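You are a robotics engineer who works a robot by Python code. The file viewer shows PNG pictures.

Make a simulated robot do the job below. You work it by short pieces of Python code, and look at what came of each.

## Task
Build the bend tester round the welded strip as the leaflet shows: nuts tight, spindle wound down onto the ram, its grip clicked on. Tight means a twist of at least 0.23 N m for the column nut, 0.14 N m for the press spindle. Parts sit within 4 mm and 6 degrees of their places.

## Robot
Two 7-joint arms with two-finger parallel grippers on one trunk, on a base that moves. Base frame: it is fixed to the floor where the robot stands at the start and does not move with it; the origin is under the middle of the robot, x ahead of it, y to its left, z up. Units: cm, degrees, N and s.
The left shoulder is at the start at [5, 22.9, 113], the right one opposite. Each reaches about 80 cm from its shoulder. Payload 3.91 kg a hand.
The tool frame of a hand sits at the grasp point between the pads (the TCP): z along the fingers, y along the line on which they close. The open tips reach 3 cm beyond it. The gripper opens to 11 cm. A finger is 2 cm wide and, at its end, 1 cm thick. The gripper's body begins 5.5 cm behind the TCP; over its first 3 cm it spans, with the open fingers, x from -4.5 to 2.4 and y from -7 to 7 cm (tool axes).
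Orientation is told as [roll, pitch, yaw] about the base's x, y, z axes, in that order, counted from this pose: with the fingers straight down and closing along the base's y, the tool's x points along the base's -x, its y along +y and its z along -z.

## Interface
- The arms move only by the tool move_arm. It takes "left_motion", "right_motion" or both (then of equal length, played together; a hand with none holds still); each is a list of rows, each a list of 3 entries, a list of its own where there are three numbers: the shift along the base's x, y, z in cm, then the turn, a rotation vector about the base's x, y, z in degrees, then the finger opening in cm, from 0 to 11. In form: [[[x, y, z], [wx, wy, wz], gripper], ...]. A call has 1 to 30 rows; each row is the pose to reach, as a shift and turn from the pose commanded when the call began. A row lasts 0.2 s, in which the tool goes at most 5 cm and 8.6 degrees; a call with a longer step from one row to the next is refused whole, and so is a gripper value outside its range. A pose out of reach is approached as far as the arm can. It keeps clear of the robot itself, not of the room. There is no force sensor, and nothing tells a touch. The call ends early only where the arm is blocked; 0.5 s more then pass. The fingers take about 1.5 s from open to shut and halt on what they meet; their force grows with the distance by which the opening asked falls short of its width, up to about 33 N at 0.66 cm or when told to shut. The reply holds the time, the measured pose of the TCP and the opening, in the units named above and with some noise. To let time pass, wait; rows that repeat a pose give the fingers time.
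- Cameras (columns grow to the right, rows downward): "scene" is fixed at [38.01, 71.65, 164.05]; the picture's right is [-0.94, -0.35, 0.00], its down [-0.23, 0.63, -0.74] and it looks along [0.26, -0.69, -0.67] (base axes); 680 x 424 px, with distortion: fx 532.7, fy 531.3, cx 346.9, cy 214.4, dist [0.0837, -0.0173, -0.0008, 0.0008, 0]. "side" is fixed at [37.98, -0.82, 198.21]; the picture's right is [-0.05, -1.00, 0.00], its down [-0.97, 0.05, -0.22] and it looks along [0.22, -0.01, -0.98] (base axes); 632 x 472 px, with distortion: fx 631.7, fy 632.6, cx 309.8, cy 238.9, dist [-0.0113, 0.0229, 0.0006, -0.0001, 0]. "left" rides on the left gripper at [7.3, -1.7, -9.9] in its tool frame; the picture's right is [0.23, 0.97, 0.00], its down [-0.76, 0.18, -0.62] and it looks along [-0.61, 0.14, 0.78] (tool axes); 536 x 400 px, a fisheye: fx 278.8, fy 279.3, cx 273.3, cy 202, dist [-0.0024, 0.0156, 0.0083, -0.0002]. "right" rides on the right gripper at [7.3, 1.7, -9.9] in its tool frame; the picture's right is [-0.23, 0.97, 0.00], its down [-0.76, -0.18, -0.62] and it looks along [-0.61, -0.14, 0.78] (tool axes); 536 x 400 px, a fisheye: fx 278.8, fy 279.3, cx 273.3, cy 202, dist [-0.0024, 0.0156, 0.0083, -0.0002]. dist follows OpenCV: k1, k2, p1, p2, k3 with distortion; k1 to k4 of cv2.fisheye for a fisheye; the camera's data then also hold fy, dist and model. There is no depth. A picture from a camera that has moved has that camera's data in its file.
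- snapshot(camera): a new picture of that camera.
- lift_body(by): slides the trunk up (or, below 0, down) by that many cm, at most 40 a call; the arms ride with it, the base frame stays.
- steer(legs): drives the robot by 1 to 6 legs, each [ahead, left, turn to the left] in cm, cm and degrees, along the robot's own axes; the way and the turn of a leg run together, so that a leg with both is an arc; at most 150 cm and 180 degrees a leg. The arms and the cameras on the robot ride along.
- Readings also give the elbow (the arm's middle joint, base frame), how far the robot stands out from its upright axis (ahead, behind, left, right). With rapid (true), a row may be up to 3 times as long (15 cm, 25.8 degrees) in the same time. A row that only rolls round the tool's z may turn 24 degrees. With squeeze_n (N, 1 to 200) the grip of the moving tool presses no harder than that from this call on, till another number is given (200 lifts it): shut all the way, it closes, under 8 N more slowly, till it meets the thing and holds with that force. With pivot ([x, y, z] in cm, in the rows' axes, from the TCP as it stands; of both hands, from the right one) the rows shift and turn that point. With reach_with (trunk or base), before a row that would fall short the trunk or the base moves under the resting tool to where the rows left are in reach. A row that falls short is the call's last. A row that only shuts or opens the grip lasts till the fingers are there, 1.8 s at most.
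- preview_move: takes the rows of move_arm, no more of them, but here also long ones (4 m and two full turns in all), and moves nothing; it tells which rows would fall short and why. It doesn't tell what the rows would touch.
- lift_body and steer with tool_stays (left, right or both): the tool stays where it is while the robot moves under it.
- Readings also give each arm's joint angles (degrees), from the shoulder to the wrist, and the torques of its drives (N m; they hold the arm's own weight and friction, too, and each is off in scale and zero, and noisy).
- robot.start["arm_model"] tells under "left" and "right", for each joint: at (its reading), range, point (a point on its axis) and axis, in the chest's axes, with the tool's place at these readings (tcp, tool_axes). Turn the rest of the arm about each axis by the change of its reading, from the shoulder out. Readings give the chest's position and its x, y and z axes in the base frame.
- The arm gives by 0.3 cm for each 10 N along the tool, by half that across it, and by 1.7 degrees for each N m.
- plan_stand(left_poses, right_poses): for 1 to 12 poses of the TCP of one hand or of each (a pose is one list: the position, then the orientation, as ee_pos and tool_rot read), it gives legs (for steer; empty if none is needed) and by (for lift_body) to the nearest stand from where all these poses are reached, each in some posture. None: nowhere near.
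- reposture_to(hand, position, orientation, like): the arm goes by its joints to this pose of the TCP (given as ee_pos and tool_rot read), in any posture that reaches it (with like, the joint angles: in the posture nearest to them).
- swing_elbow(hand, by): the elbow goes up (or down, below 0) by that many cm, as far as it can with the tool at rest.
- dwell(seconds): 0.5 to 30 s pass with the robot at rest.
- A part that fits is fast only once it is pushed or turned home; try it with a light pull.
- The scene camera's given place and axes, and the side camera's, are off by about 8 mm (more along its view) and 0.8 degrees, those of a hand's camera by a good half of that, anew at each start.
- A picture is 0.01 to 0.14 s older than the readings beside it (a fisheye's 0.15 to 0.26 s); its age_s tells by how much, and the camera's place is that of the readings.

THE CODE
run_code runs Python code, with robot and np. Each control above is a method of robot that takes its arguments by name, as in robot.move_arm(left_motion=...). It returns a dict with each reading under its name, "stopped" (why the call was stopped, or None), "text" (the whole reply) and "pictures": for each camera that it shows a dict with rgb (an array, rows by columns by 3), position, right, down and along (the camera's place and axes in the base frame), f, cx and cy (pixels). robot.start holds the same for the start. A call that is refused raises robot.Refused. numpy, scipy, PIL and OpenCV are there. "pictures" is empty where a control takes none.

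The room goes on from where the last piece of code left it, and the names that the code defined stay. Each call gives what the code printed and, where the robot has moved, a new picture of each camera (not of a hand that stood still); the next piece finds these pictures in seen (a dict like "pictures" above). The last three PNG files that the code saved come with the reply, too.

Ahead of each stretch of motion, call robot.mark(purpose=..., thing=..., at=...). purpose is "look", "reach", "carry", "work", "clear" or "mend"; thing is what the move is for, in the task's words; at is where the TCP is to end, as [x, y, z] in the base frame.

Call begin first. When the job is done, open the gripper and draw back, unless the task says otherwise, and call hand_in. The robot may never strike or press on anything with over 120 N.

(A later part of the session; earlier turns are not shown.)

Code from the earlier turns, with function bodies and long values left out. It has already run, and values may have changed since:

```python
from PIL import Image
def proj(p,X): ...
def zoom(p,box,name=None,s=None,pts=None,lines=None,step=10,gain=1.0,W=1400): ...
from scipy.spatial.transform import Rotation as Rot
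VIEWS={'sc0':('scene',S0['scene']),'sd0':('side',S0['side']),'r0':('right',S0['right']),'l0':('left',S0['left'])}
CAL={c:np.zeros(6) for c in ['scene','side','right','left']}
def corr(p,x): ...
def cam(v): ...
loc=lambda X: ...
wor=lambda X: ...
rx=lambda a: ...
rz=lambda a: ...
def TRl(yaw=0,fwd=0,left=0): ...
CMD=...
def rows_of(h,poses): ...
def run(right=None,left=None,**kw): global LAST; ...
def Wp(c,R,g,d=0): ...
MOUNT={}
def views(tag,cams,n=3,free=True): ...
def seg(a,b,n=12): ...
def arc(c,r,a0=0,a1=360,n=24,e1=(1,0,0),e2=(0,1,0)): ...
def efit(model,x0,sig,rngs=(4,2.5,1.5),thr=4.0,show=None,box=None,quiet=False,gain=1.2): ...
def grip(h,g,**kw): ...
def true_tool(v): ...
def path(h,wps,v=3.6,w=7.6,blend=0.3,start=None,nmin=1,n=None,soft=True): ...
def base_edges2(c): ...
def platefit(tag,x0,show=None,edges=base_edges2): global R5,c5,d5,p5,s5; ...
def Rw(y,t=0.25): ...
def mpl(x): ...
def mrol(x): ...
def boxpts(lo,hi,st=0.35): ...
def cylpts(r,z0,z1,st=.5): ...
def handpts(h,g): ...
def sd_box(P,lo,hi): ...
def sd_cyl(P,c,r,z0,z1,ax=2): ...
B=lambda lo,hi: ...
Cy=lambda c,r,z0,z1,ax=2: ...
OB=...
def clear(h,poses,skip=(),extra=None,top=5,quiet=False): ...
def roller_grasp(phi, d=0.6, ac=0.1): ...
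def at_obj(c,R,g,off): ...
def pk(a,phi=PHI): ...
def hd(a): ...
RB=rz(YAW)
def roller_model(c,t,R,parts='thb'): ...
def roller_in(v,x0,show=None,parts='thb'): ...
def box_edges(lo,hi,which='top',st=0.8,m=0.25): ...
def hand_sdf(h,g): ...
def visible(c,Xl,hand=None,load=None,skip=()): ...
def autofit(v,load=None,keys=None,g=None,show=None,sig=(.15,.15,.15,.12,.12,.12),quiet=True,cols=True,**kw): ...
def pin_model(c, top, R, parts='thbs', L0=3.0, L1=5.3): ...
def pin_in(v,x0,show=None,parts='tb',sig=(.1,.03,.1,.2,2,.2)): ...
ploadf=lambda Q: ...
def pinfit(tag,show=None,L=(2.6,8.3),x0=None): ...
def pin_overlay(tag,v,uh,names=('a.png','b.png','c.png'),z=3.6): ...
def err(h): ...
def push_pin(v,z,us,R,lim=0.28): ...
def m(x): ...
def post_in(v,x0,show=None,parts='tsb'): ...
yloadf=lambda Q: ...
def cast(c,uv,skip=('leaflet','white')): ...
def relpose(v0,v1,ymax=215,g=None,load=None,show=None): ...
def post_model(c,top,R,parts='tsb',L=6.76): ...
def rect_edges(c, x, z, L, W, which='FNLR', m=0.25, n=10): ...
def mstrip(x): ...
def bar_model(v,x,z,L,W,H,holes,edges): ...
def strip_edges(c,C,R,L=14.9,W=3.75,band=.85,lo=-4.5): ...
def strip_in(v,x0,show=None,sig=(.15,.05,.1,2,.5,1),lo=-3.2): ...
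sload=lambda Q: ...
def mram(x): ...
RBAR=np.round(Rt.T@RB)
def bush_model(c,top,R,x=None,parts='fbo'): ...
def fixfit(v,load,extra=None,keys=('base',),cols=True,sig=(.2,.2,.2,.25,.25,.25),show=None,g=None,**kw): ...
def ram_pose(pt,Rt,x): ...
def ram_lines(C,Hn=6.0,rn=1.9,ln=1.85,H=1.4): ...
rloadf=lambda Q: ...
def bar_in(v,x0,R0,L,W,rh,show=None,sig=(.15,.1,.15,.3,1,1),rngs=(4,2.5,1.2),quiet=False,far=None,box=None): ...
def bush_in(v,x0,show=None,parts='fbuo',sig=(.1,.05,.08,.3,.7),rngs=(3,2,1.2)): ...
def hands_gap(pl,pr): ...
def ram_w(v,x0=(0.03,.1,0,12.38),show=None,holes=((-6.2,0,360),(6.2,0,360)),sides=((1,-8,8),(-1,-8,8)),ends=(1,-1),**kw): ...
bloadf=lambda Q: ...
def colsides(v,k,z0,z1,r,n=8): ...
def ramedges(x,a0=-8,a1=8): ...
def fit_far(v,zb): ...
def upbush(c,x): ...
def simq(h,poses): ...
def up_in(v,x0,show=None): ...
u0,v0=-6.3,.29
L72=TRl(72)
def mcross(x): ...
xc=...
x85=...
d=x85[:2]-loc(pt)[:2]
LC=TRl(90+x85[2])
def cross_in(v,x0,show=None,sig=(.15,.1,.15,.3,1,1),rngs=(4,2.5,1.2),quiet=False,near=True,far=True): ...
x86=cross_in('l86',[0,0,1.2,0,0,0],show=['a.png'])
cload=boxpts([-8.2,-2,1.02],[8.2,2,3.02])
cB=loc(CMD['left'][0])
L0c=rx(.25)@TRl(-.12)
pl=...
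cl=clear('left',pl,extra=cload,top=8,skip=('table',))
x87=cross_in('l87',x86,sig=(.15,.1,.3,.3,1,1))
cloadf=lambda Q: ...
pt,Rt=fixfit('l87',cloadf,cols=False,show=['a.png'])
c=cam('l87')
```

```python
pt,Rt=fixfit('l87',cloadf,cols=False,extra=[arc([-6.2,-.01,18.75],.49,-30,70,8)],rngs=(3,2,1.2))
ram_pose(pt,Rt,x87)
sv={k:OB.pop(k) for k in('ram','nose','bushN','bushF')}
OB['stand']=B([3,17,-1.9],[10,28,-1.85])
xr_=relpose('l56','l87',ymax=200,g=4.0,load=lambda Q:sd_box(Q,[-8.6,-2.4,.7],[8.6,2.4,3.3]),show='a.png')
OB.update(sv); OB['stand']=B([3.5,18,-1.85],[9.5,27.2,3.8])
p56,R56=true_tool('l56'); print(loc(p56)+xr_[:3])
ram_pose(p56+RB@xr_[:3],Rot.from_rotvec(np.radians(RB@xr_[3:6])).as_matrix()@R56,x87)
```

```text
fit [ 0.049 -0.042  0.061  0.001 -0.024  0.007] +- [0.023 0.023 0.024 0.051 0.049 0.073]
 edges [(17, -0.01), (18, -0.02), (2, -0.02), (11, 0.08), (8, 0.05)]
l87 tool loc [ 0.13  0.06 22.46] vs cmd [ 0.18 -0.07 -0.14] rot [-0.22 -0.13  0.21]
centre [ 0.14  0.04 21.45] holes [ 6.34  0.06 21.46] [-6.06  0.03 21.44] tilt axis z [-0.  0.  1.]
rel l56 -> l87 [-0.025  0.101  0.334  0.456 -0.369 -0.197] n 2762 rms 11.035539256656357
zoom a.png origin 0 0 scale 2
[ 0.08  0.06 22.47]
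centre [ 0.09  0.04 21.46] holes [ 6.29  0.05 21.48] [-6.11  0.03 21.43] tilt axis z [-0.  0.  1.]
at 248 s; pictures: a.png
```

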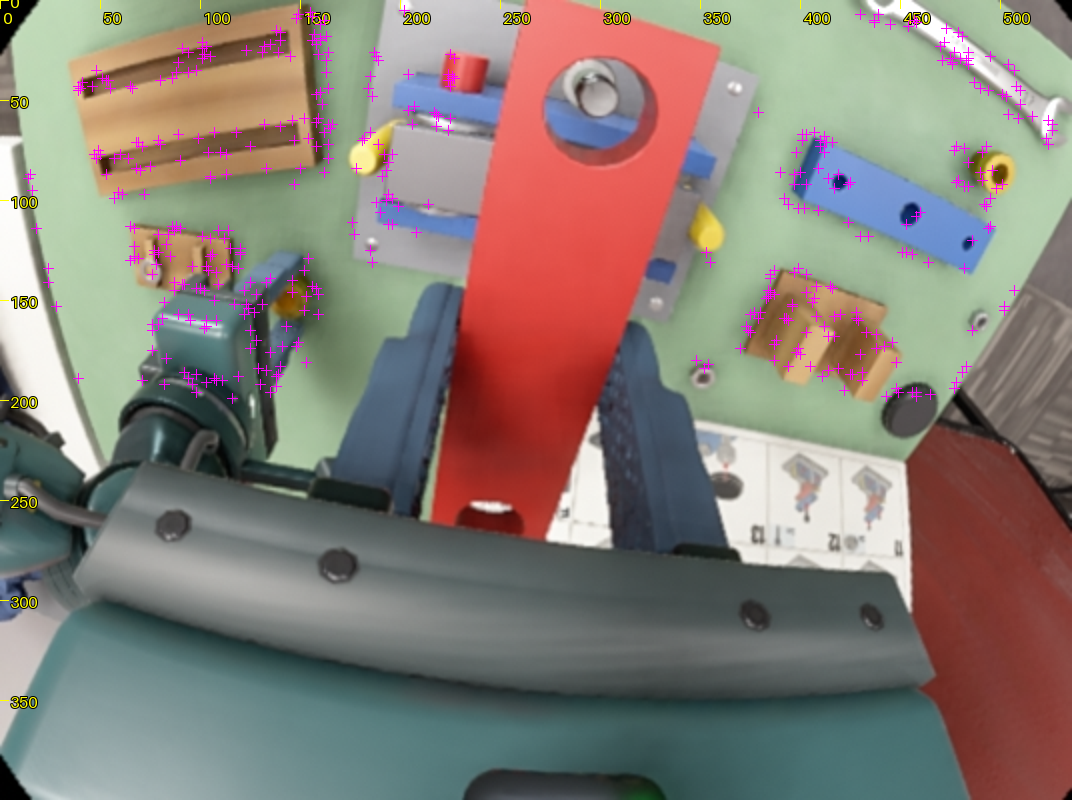

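```python
L0c=rx(.25)@TRl(-.22)
run(left=path('left',[Wp([-.19,.09,22.25],L0c,0)],n=4))
views('88',['left'],free=False)
pt,Rt=fixfit('l88',cloadf,cols=False,extra=[arc([-6.2,-.01,18.75],.49,-30,70,8)],rngs=(4,2,1.2))
ram_pose(pt,Rt,x87)
c=cam('l88'); zoom(c,(275,30,330,85),'b.png',s=16,lines=[proj(c,wor(arc([-6.2,-.01,z],r)[0])) for z,r in((19,.39),(18.75,.49))],gain=1.5)
```

```text
left loc [-0.02 -0.03 22.23] err [ 0.17 -0.12 -0.02] rot err [-0.15 -0.1   0.38] grip 3.97 q [108.6, 13.2, -95.9, 85.8, -72.0, 89.9, -108.4] tau [16.08, 1.36, 8.55, -2.28, 0.12, -0.06, -0.02] t 248.9
fit [-0.103 -0.161  0.044 -0.175  0.105  0.161] +- [0.026 0.027 0.025 0.056 0.052 0.072]
 edges [(16, -0.02), (18, 0.02), (2, 0.17), (11, 0.09), (8, -0.05)]
l88 tool loc [-0.08 -0.14 22.11] vs cmd [ 0.11 -0.23 -0.14] rot [ 0.03 -0.2   0.27]
centre [-0.07 -0.16 21.1 ] holes [ 6.13 -0.15 21.12] [-6.27 -0.17 21.08] tilt axis z [-0. -0.  1.]
zoom b.png origin 275 30 scale 16
at 249 s; pictures: scene, left, side, b.png
```

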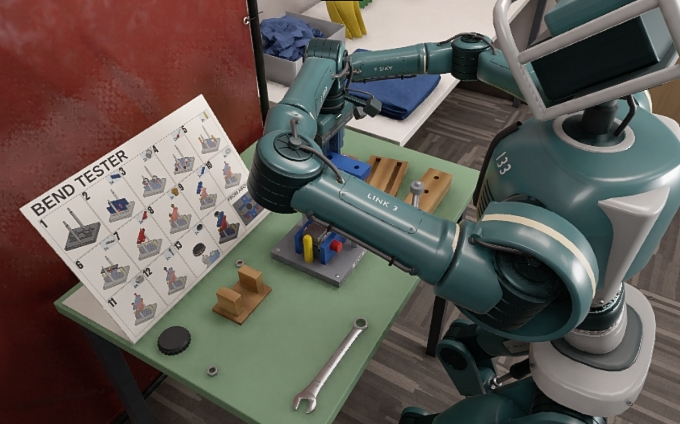

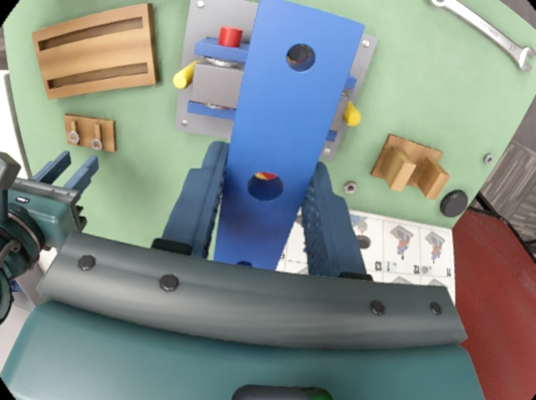

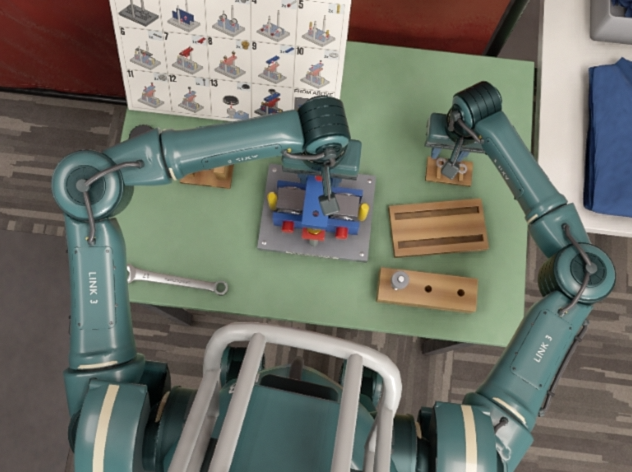

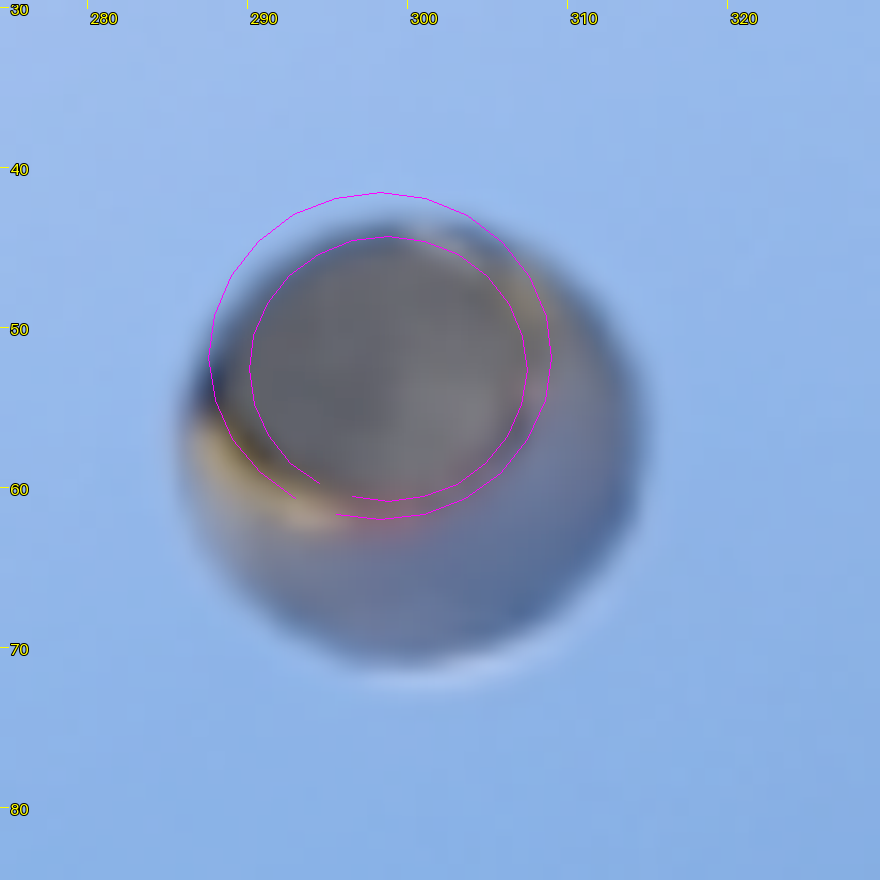

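```python
OB['stand']=B([3,17,-1.9],[10,28,-1.85])
xr_=relpose('l87','l88',ymax=200,g=4.0,load=lambda Q:sd_box(Q,[-8.6,-2.4,.7],[8.6,2.4,3.3]))
OB['stand']=B([3.5,18,-1.85],[9.5,27.2,3.8])
p0,R0_=true_tool('l87'); ram_pose(p0+RB@xr_[:3],Rot.from_rotvec(np.radians(RB@xr_[3:6])).as_matrix()@R0_,x87)
c=dict(corr(MOUNT['left'],CAL['left']),rgb=VIEWS['l88'][1]['rgb'])
def hole_lines(c,zs):
    return [proj(c,arc([6.2+x87[0],x87[1],z],r,0,360,40)[0]) for z,r in zs]
im=c['rgb'].astype(float); im=np.clip((im-60)*2.5,0,255).astype(np.uint8)
zoom(dict(c,rgb=im),(280,35,322,77),'b.png',s=22,lines=hole_lines(c,((1.01,.55),(3.0,.55),(3.1,.39))))
```

```text
rel l87 -> l88 [-0.128 -0.105 -0.365 -0.013  0.133 -0.014] n 2633 rms 2.3648819644068624
centre [ 0.01 -0.06 21.08] holes [ 6.21 -0.05 21.08] [-6.19 -0.07 21.09] tilt axis z [0. 0. 1.]
zoom b.png origin 280 35 scale 22
at 249 s; pictures: b.png
```

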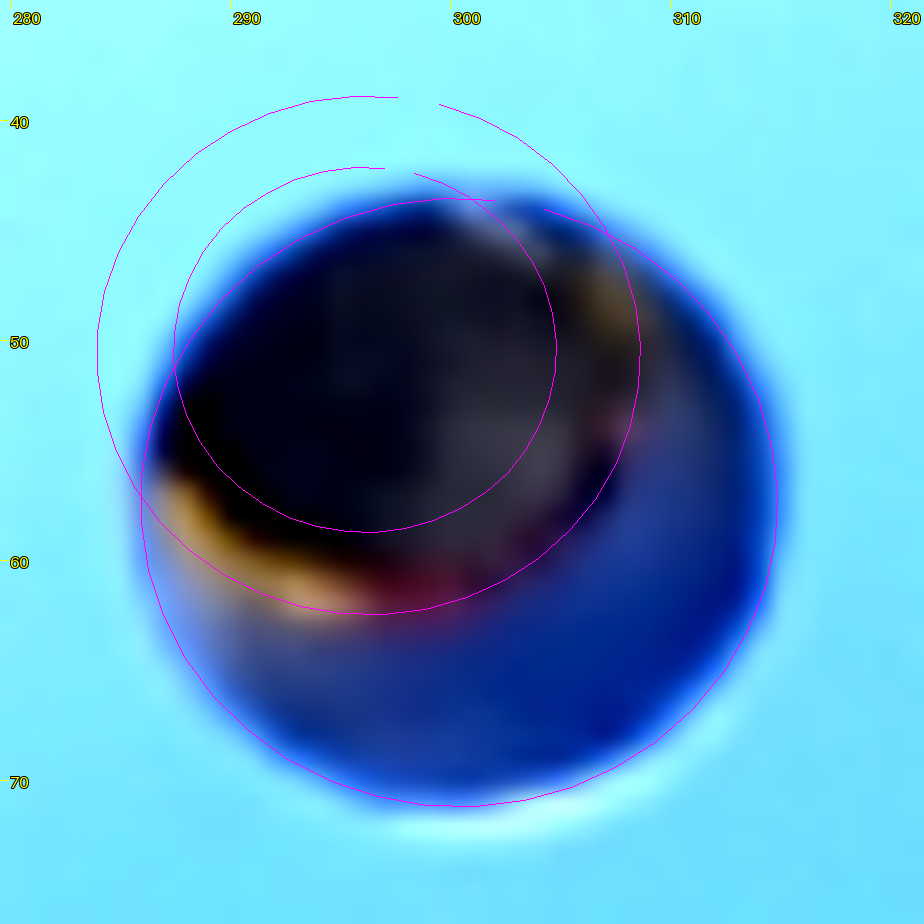

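```python
u0,v0=-.17,.15
for z,vv in((21.5,.35),(19.3,.9)):
    run(left=path('left',[Wp([u0,v0,z],L0c,0)],v=vv))
    e=err('left'); print(z,e)
    if e[2]>0.2: break
views('89',['left','side'],free=False)
x89=cross_in('l89',x87,sig=(.15,.1,.3,.3,1,1),near=False,far=False)
Image.fromarray(VIEWS['l89'][1]['rgb']).resize((1072,800),Image.BICUBIC).save('b.png')
```

```text
left loc [-0.1   0.12 21.57] err [ 0.07 -0.03  0.07] rot err [-0.15 -0.1   0.38] grip 3.97 q [107.9, 13.5, -96.3, 86.4, -72.7, 89.2, -108.2] tau [16.31, 1.01, 8.55, -2.14, 0.15, 0.04, 0.01] t 250.4
21.5 [ 0.07 -0.03  0.07]
left loc [-0.01  0.09 20.54] err [ 0.16 -0.06  1.24] rot err [-0.55 -0.4   0.37] grip 3.97 q [107.3, 13.7, -97.0, 86.8, -73.2, 87.9, -108.3] tau [5.06, -1.63, 0.55, 0.51, 0.15, -0.34, 0.05] t 251.9
19.3 [ 0.16 -0.06  1.24]
fit [-0.007 -0.01   1.021  0.208  0.316 -0.045] +- [0.006 0.006 0.015 0.296 0.283 0.071]
 edges [(10, -0.11), (10, 0.06), (5, -0.32), (5, 0.31), (8, -0.01), (16, -0.42)]
at 252 s; pictures: scene, left, side, b.png
```

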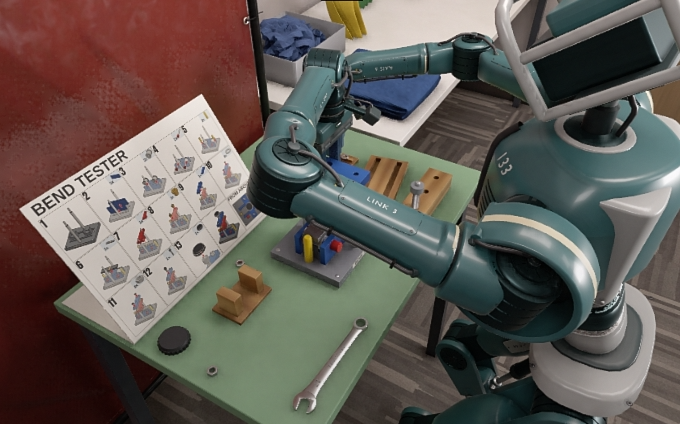

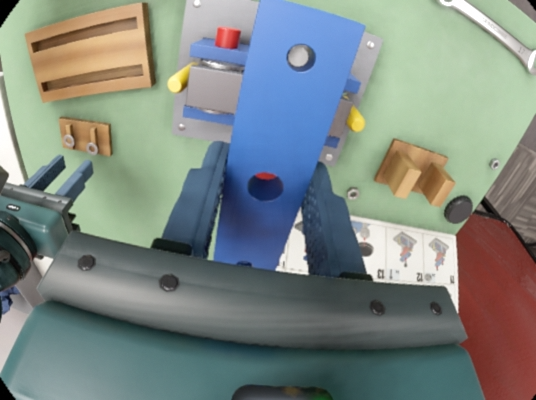

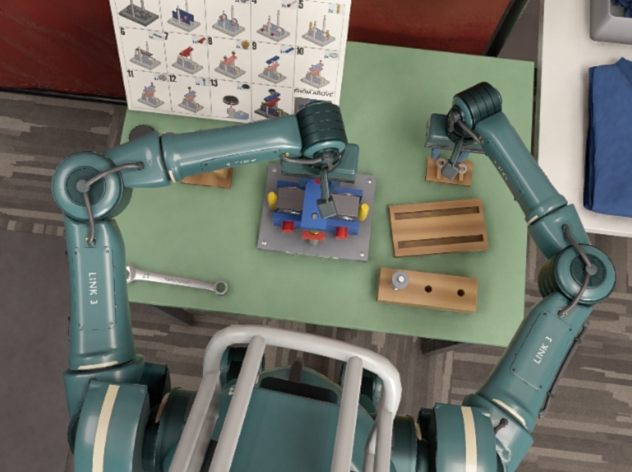

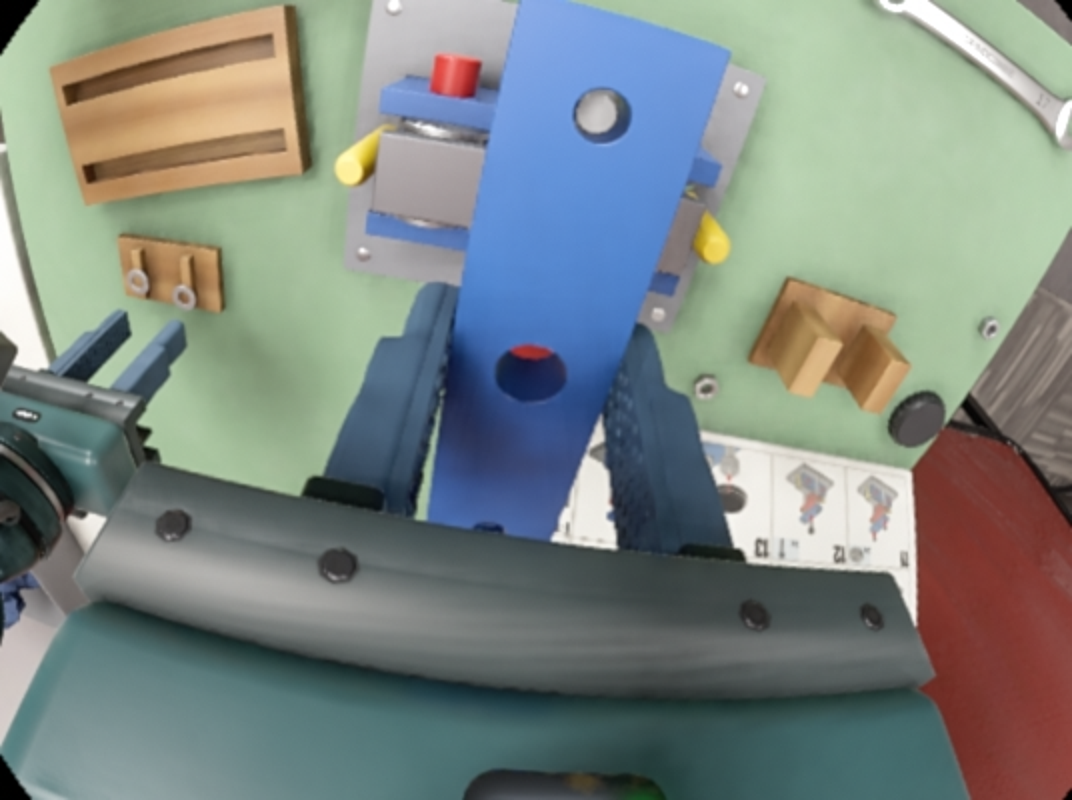

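```python
x89=cross_in('l89',x87,sig=(.15,.1,.3,.3,1,1),near=True,far=True)
pt,Rt=fixfit('l89',cloadf,cols=False,extra=[arc([-6.2,-.01,19.0],.39,0,360,14)],rngs=(4,2,1.2),show=['a.png'])
ram_pose(pt,Rt,x89)
c=cam('l89'); cm=dict(corr(MOUNT['left'],CAL['left']),rgb=c['rgb'])
zoom(c,(280,35,322,77),'b.png',s=22,lines=hole_lines(cm,((1.01,.55),(1.45,.39)))+[proj(c,wor(arc([-6.2,-.01,19],.39)[0]))])
zoom(cam('sd89'),(300,180,345,245),'c.png',s=16)
```

```text
fit [-0.004 -0.016  1.005  0.155  0.134  0.011] +- [0.005 0.006 0.011 0.286 0.142 0.063]
 edges [(10, -0.11), (10, 0.09), (5, -0.29), (5, 0.47), (8, 0.02), (16, -0.44), (14, -0.72), (10, 0.15)]
fit [-0.029 -0.072  0.018 -0.003  0.048  0.125] +- [0.012 0.021 0.022 0.052 0.044 0.071]
 edges [(16, 0.04), (18, -0.04), (3, -0.01), (8, 0.03), (13, -0.14)]
zoom None origin 157 0 scale 4
l89 tool loc [-0.06  0.06 20.55] vs cmd [ 0.11 -0.09  1.25] rot [-0.5  -0.36  0.27]
centre [-0.05  0.04 19.55] holes [ 6.15  0.05 19.57] [-6.25  0.04 19.52] tilt axis z [-0.    0.01  1.  ]
zoom b.png origin 280 35 scale 22
zoom c.png origin 300 180 scale 16
at 252 s; pictures: a.png, b.png, c.png
```

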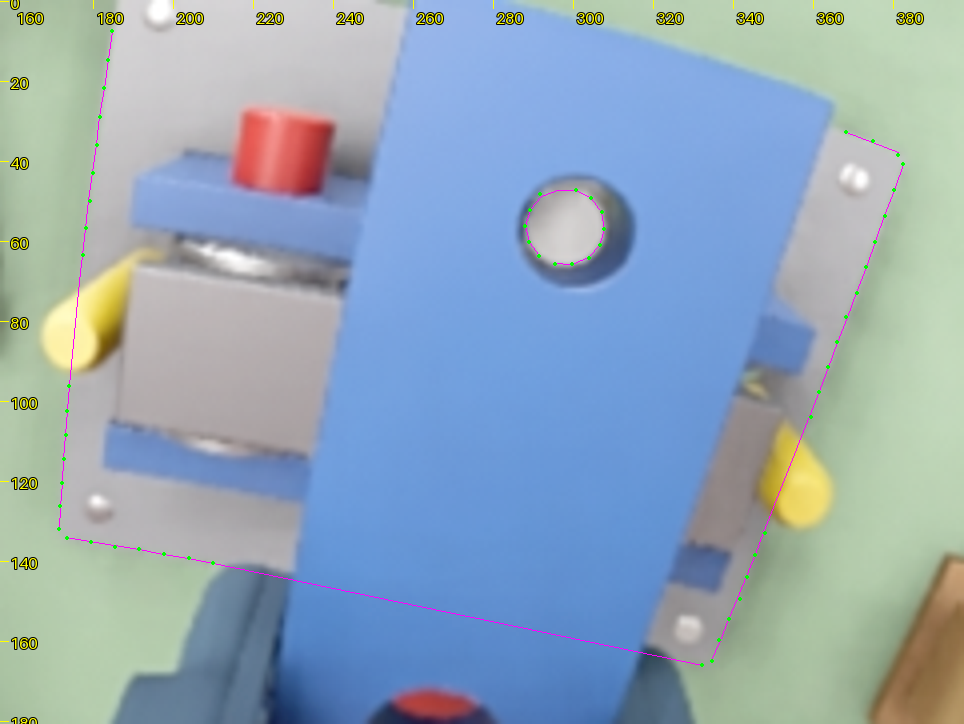

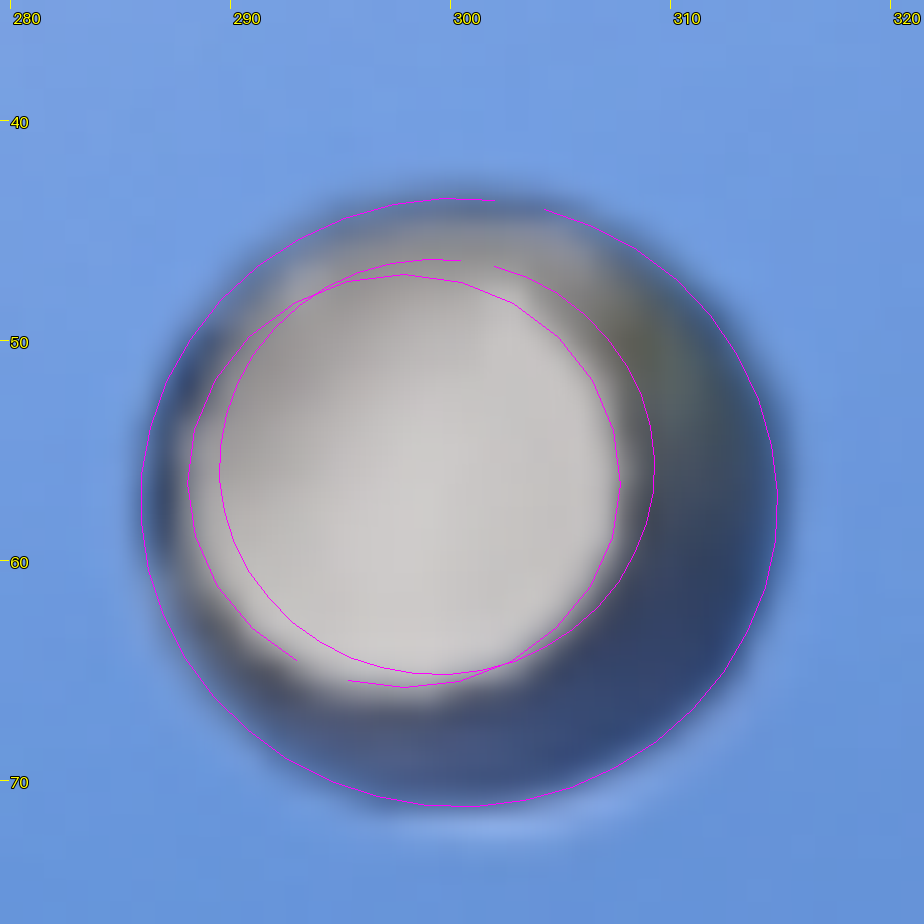

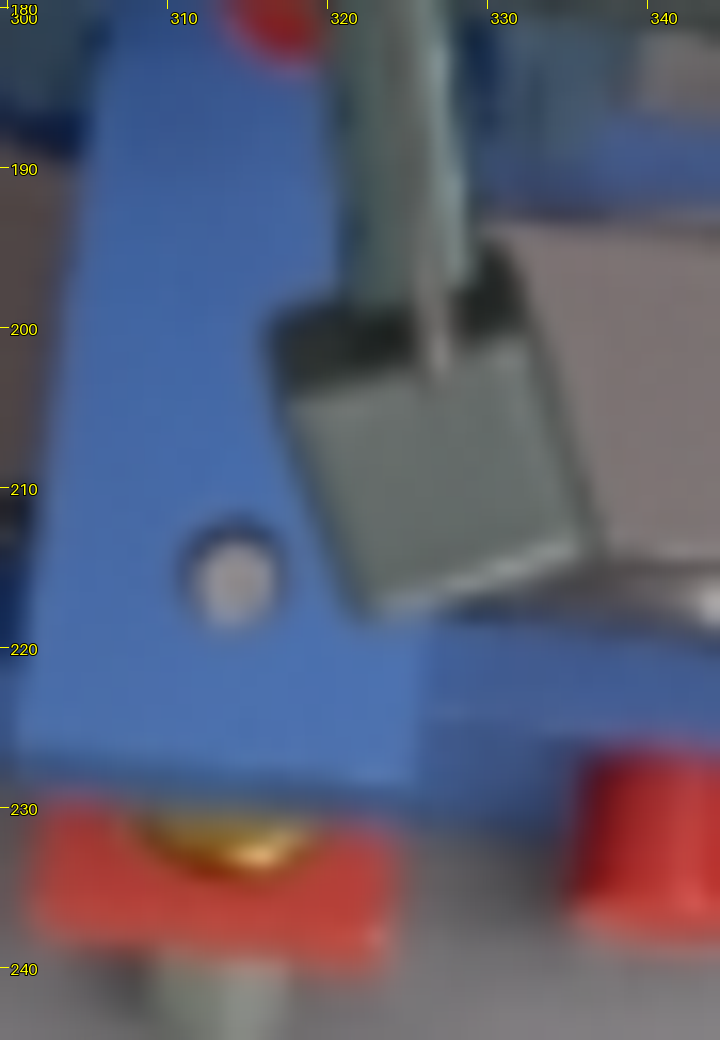

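```python
rows=[Wp([u0,v0,19.9],L0c,0),Wp([u0,v0,20.35],L0c,0)]+[Wp([u0+.07*t,v0-.08*t,20.4-.05*t],L0c,0) for t in(.33,.66,1,1)]
run(left=rows)
views('90',['left'],free=False)
pt,Rt=fixfit('l90',cloadf,cols=False,extra=[arc([-6.2,-.01,19.0],.39,0,360,14)],rngs=(4,2,1.2))
ram_pose(pt,Rt,x89)
```

```text
left loc [-0.02  0.05 20.54] err [ 0.08 -0.02  0.19] rot err [-0.25 -0.3   0.28] grip 3.97 q [107.4, 13.4, -97.1, 86.7, -73.2, 88.2, -108.0] tau [11.75, -1.46, 5.91, -0.76, 0.47, -0.62, 0.01] t 253.2
fit [-0.02  -0.077 -0.037 -0.113 -0.001  0.077] +- [0.012 0.02  0.022 0.05  0.043 0.071]
 edges [(17, -0.02), (18, -0.02), (3, 0.03), (8, 0.18), (14, -0.15)]
l90 tool loc [-0.07  0.04 20.59] vs cmd [ 0.03 -0.03  0.24] rot [-0.12 -0.38  0.25]
centre [-0.06  0.03 19.58] holes [ 6.14  0.03 19.61] [-6.26  0.03 19.56] tilt axis z [-0.  0.  1.]
at 253 s; pictures: scene, side
```

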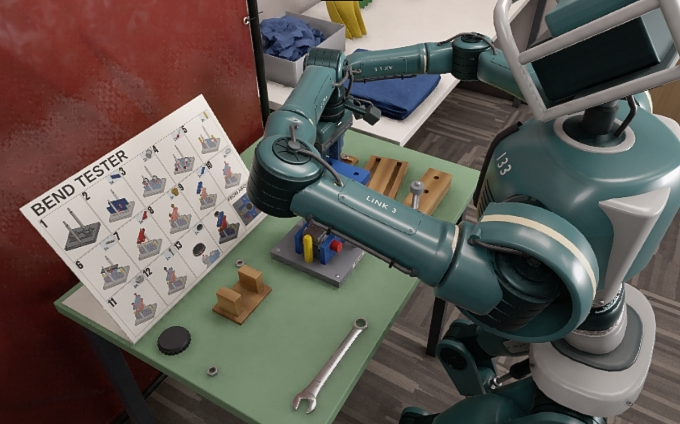

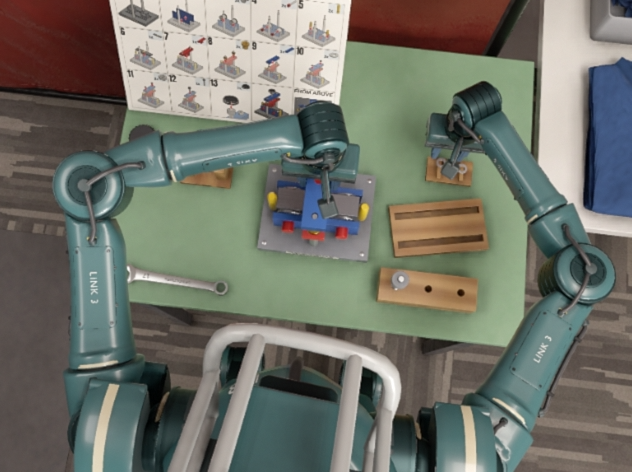

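```python
u1,v1=u0+.07,v0-.08
rows=[Wp([u1,v1,20.52],L0c,0)]+[Wp([u1+.06*t,v1-.01*t,20.56],L0c,0) for t in(.5,1,1)]
run(left=rows)
views('91',['left'],free=False)
pt,Rt=fixfit('l91',cloadf,cols=False,extra=[arc([-6.2,-.01,19.0],.39,0,360,14)],rngs=(4,2,1.2))
ram_pose(pt,Rt,x89)
```

```text
left loc [ 0.09 -0.03 20.38] err [ 0.13 -0.09 -0.18] rot err [-0.15 -0.1   0.38] grip 3.97 q [107.2, 13.3, -97.1, 86.5, -73.2, 88.1, -108.2] tau [16.73, 1.19, 8.75, -2.12, 0.07, -0.14, 0.0] t 254.3
fit [-0.007 -0.17   0.098 -0.022 -0.033  0.116] +- [0.016 0.02  0.022 0.052 0.044 0.073]
 edges [(17, 0.01), (18, -0.05), (3, 0.13), (8, -0.08), (14, -0.29)]
l91 tool loc [ 0.03 -0.05 20.25] vs cmd [ 0.07 -0.11 -0.31] rot [-0.09 -0.04  0.21]
centre [ 0.04 -0.06 19.25] holes [ 6.24 -0.06 19.24] [-6.16 -0.06 19.26] tilt axis z [ 0. -0.  1.]
at 254 s; pictures: scene, side
```

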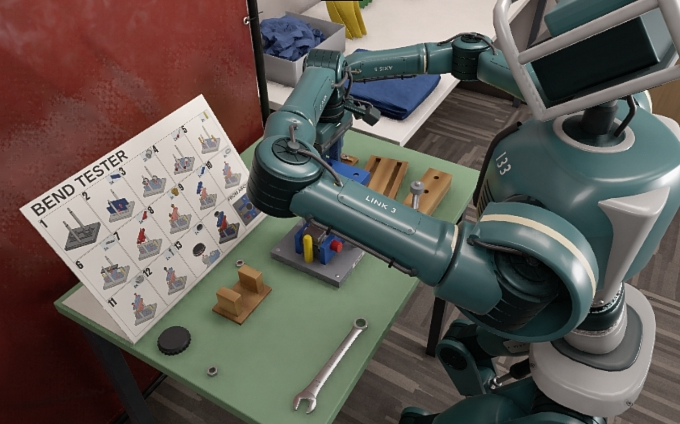

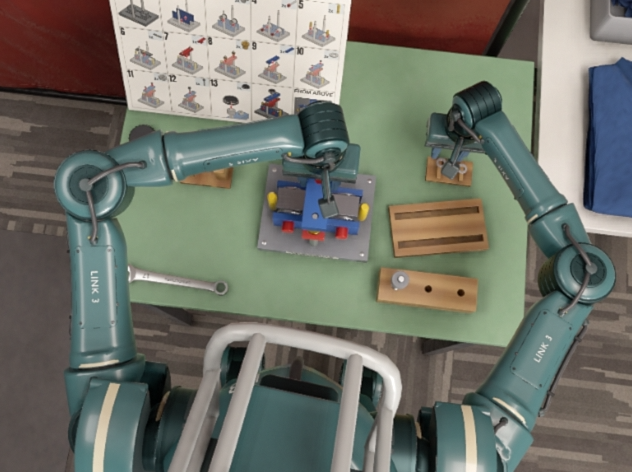

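```python
u0,v0=-.08,.11
run(left=path('left',[Wp([u0,v0,18.35],L0c,0)],v=.6))
views('92',['left'],free=False)
pt,Rt=fixfit('l92',cloadf,cols=False,extra=[arc([-6.2,-.01,19.0],.39,0,360,14)],rngs=(5,2,1.2))
x92=cross_in('l92',x89,near=False,far=False)
ram_pose(pt,Rt,x89)
Image.fromarray(VIEWS['l92'][1]['rgb']).resize((1072,800),Image.BICUBIC).save('b.png')
```

```text
left loc [ 0.04  0.04 18.62] err [ 0.12 -0.07  0.27] rot err [-0.55 -0.2   0.37] grip 3.97 q [105.5, 13.7, -98.0, 87.5, -74.9, 86.2, -107.7] tau [11.82, 0.27, 5.06, -1.05, 0.12, 0.4, -0.03] t 256.0
fit [-0.074 -0.088 -0.01  -0.118  0.024  0.168] +- [0.013 0.016 0.02  0.043 0.041 0.067]
 edges [(17, -0.01), (18, -0.01), (4, -0.11), (8, 0.11), (14, -0.29)]
l92 tool loc [ 0.03 -0.03 18.58] vs cmd [ 0.11 -0.14  0.23] rot [-0.35 -0.29  0.22]
fit [-0.006 -0.009  1.022  0.27   0.309 -0.061] +- [0.006 0.006 0.016 0.317 0.287 0.071]
 edges [(10, -0.09), (10, 0.06), (4, -0.29), (5, 0.28), (8, -0.06), (16, -0.4)]
centre [ 0.04 -0.05 17.58] holes [ 6.24 -0.05 17.59] [-6.16 -0.05 17.56] tilt axis z [-0.  0.  1.]
at 256 s; pictures: scene, left, side, b.png
```

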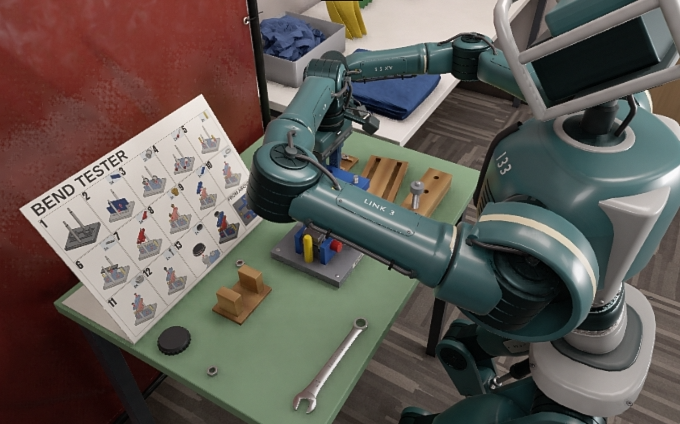

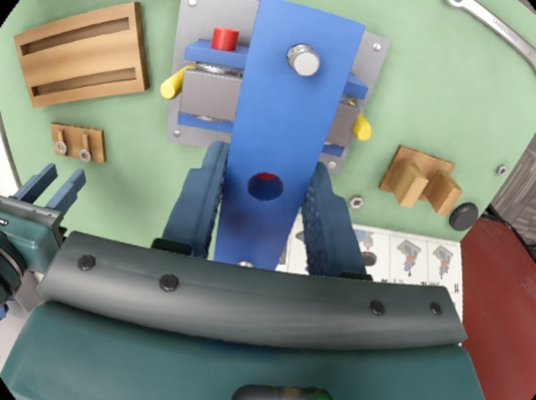

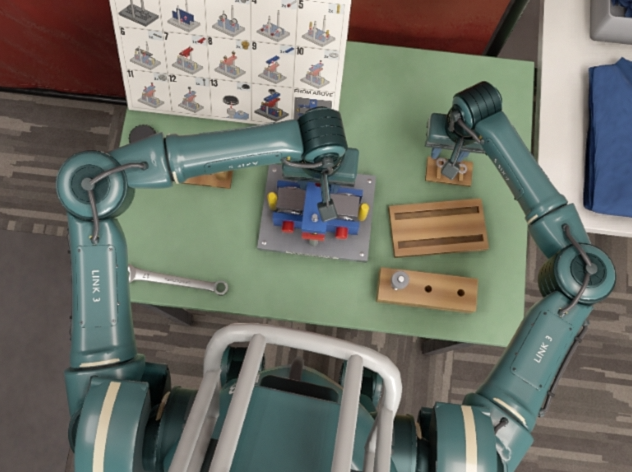

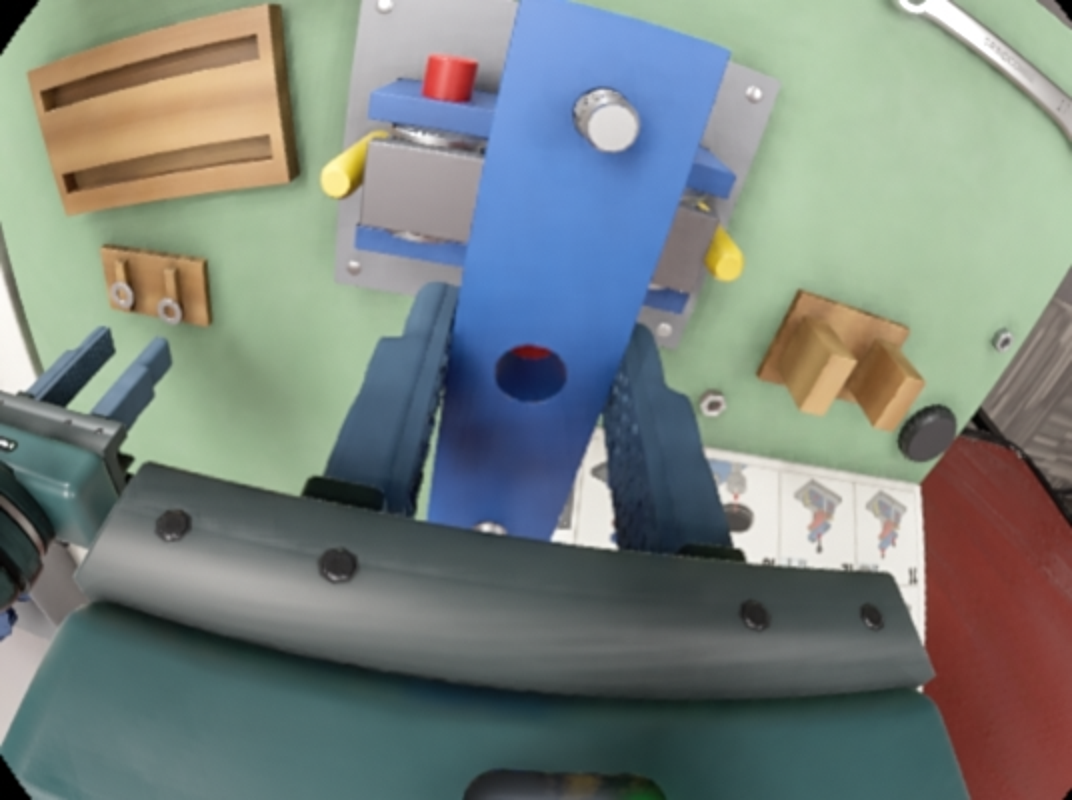

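```python
OB['cross']=B([-8.2,-2.05,15.6],[8.25,2.0,17.6])
def wash_model(c,top,R=None,ro=1.0,ri=.53):
    R=RB if R is None else R
    return [(c,)+arc(top,ro,0,360,18,R[:,0],R[:,1]),(c,)+arc(top,ri,0,360,12,R[:,0],R[:,1])]
xw1=efit(lambda x:sum([wash_model(cam(v),wor(x[:3]),None,x[3],x[4]) for v in('r75','r54','l92','sd92')],[]),[12.85,-22.97,-.25,1.0,.53],[.3,.3,.2,.05,.05],rngs=(3,2,1.2),show=['a.png'])
xw2=efit(lambda x:sum([wash_model(cam(v),wor(x[:3]),None,x[3],x[4]) for v in('r75','r64','l92')],[]),[12.15,-27.1,xw1[2],1.0,.53],[.3,.3,.05,.05,.05],rngs=(3,2,1.2))
c=cam('r54'); zoom(c,(245,170,340,265),'b.png',s=10,gain=1.2)
zoom(cam('l55'),(165,0,215,32),'c.png',s=20)
print(loc(true_tool('r75')[0]),loc(CMD['right'][0]))
```

```text
Traceback (most recent call last):
  File "code162", line 5, in <module>
    xw1=efit(lambda x:sum([wash_model(cam(v),wor(x[:3]),None,x[3],x[4]) for v in('r75','r54','l92','sd92')],[]),[12.85,-22.97,-.25,1.0,.53],[.3,.3,.2,.05,.05],rngs=(3,2,1.2),show=['a.png'])
  File "code24", line 27, in efit
    E=[find_edges(p,X,T,rng,thr) for p,X,T in model(x)]
                                              ~~~~~^^^
  File "code162", line 5, in <lambda>
    xw1=efit(lambda x:sum([wash_model(cam(v),wor(x[:3]),None,x[3],x[4]) for v in('r75','r54','l92','sd92')],[]),[12.85,-22.97,-.25,1.0,.53],[.3,.3,.2,.05,.05],rngs=(3,2,1.2),show=['a.png'])
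                                      ~~~^^^
  File "code8", line 3, in cam
    c,p=VIEWS[v]; return corr(p,CAL[c]+VN.get(v,0))
        ~~~~~^^^
KeyError: 'sd92'
at 256 s; pictures: none, as the robot has not moved
```

```python
views('92',['side','scene'])
xw1=efit(lambda x:sum([wash_model(cam(v),wor(x[:3]),None,x[3],x[4]) for v in('r75','r54','l92')],[]),[12.85,-22.97,-.25,1.0,.53],[.3,.3,.2,.05,.05],rngs=(3,2,1.2),show=['a.png'])
xw2=efit(lambda x:sum([wash_model(cam(v),wor(x[:3]),None,x[3],x[4]) for v in('r75','r64','l92')],[]),[12.15,-27.1,xw1[2],1.0,.53],[.3,.3,.05,.05,.05],rngs=(3,2,1.2))
c=cam('r54'); zoom(c,(245,170,340,265),'b.png',s=10,gain=1.2)
zoom(cam('l55'),(165,0,215,32),'c.png',s=20)
print(loc(true_tool('r75')[0]),loc(CMD['right'][0]))
```

```text
fit [ 12.831 -22.931  -0.184   0.999   0.513] +- [0.008 0.009 0.014 0.006 0.008]
 edges [(18, 0.06), (12, -0.04), (18, -0.11), (12, -0.04), (18, -0.16), (12, 0.23)]
zoom None origin 249 102 scale 16
fit [ 12.062 -27.034  -0.139   0.999   0.53 ] +- [0.015 0.013 0.026 0.006 0.01 ]
 edges [(18, 0.03), (12, 0.05), (18, -0.05), (12, -0.04), (18, -0.01), (11, 0.05)]
zoom b.png origin 245 170 scale 10
zoom c.png origin 165 0 scale 20
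[ 12.71 -23.02   6.97] [ 12.8 -22.9   7. ]
at 256 s; pictures: a.png, b.png, c.png
```

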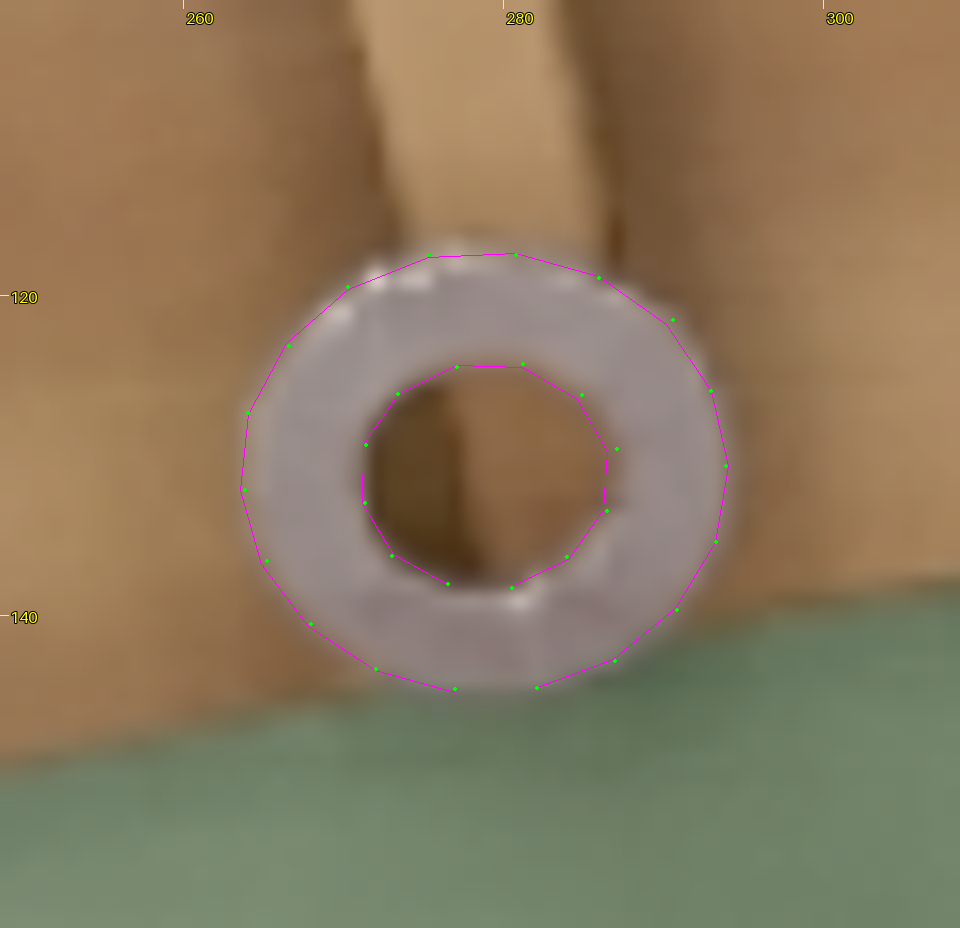

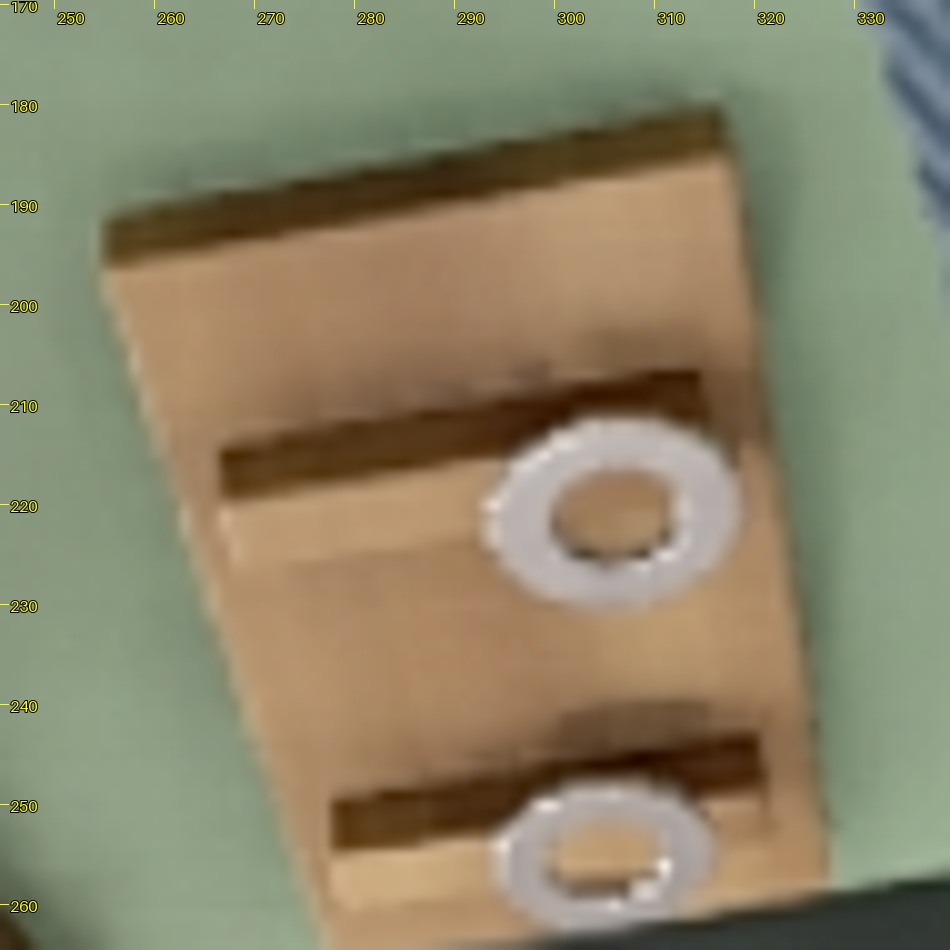

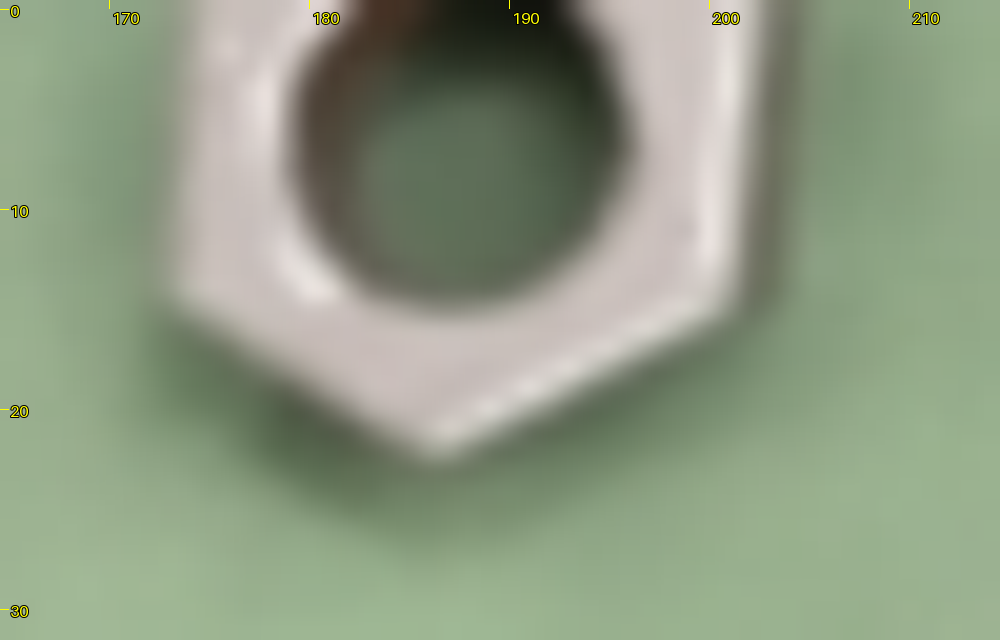

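```python
def hex_model(c,top,R,af=1.7,rb=.5,sides=range(6),bore=True,H=None,low=()):
    e1,e2,ax=R.T; M=[]; hs=af/2*np.tan(np.radians(30))*.7
    for k in sides:
        a=np.radians(60*k); n=np.cos(a)*e1+np.sin(a)*e2; t=-np.sin(a)*e1+np.cos(a)*e2
        M.append((c,)+seg(top+n*af/2-t*hs,top+n*af/2+t*hs,4))
    for k in low:
        a=np.radians(60*k); n=np.cos(a)*e1+np.sin(a)*e2; t=-np.sin(a)*e1+np.cos(a)*e2
        M.append((c,)+seg(top-H*ax+n*af/2-t*hs,top-H*ax+n*af/2+t*hs,4))
    if bore: M.append((c,)+arc(top,rb,0,360,12,e1,e2))
    return M
def hex_sil(c,top,R,af=1.7,rb=.5,H=.82):
    # silhouette: top edges of the flats facing away from the camera, bottom edges of those facing it
    w=c['position']-top; f=[k for k in range(6) if (np.cos(np.radians(60*k))*R[:,0]+np.sin(np.radians(60*k))*R[:,1])@w>af/2]
    return hex_model(c,top,R,af,rb,[k for k in range(6) if k not in f],True,H,f)
def nutfit(vs,x0,yaws=(0,20,40),show=None):
    best=None
    for y in yaws:
        m=lambda x:sum([hex_sil(cam(v),wor([x[0],x[1],x[3]]),RB@rz(x[2]),rb=x[4]) for v in vs],[])
        x=efit(m,[x0[0],x0[1],y,-1.03,.5],[.3,.3,15,.03,.05],rngs=(3,2,1.2,1),quiet=True); print(y,x)
    return x,m
xn1,m=nutfit(['l50','l48','l49'],[12.9,15.35]); efit(m,xn1,[.3,.3,15,.03,.05],rngs=(1.5,1),show=['a.png','b.png'])
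xn2,m=nutfit(['l50','l92','l67'],[1.05,37.65]); efit(m,xn2,[.3,.3,15,.03,.05],rngs=(1.5,1),show=['c.png'])
```

```text
0 [12.94 15.43  3.56 -1.26  0.5 ]
20 [12.86 15.33 19.11 -1.03  0.5 ]
40 [12.97 15.47 45.06 -1.34  0.49]
fit [12.967 15.469 45.063 -1.337  0.492] +- [0.012 0.013 0.041 0.019 0.009]
 edges [(4, 0.35), (4, 0.45), (0, None), (3, 0.11), (2, 0.4), (2, -0.4), (12, -0.43), (4, 0.48), (4, 0.15), (2, 0.36), (3, -0.14), (4, 0.19), (4, -0.06), (12, -0.07), (4, 0.39), (4, -0.1), (4, 0.46), (4, -0.02), (4, 0.58), (4, 0.22), (12, -0.02)]
zoom None origin 178 0 scale 19
zoom None origin 104 125 scale 19
0 [ 1.   37.71 34.4  -1.07  0.46]
20 [ 1.01 37.7  38.64 -1.05  0.45]
40 [ 1.   37.71 36.75 -1.06  0.46]
fit [ 1.008 37.72  39.301 -1.072  0.452] +- [0.011 0.032 2.445 0.026 0.013]
 edges [(4, 0.17), (4, 0.01), (4, 0.18), (3, 0.84), (4, 0.36), (4, 0.08), (12, -0.14), (0, None), (0, None), (3, 0.12), (4, -0.05), (4, 0.16), (4, -0.25), (12, 0.03), (4, 0.02), (1, 0.07), (4, 0.03), (4, 0.01), (4, 0.16), (4, -0.12), (12, 0.17)]
zoom None origin 263 221 scale 20
at 256 s; pictures: a.png, b.png, c.png
```

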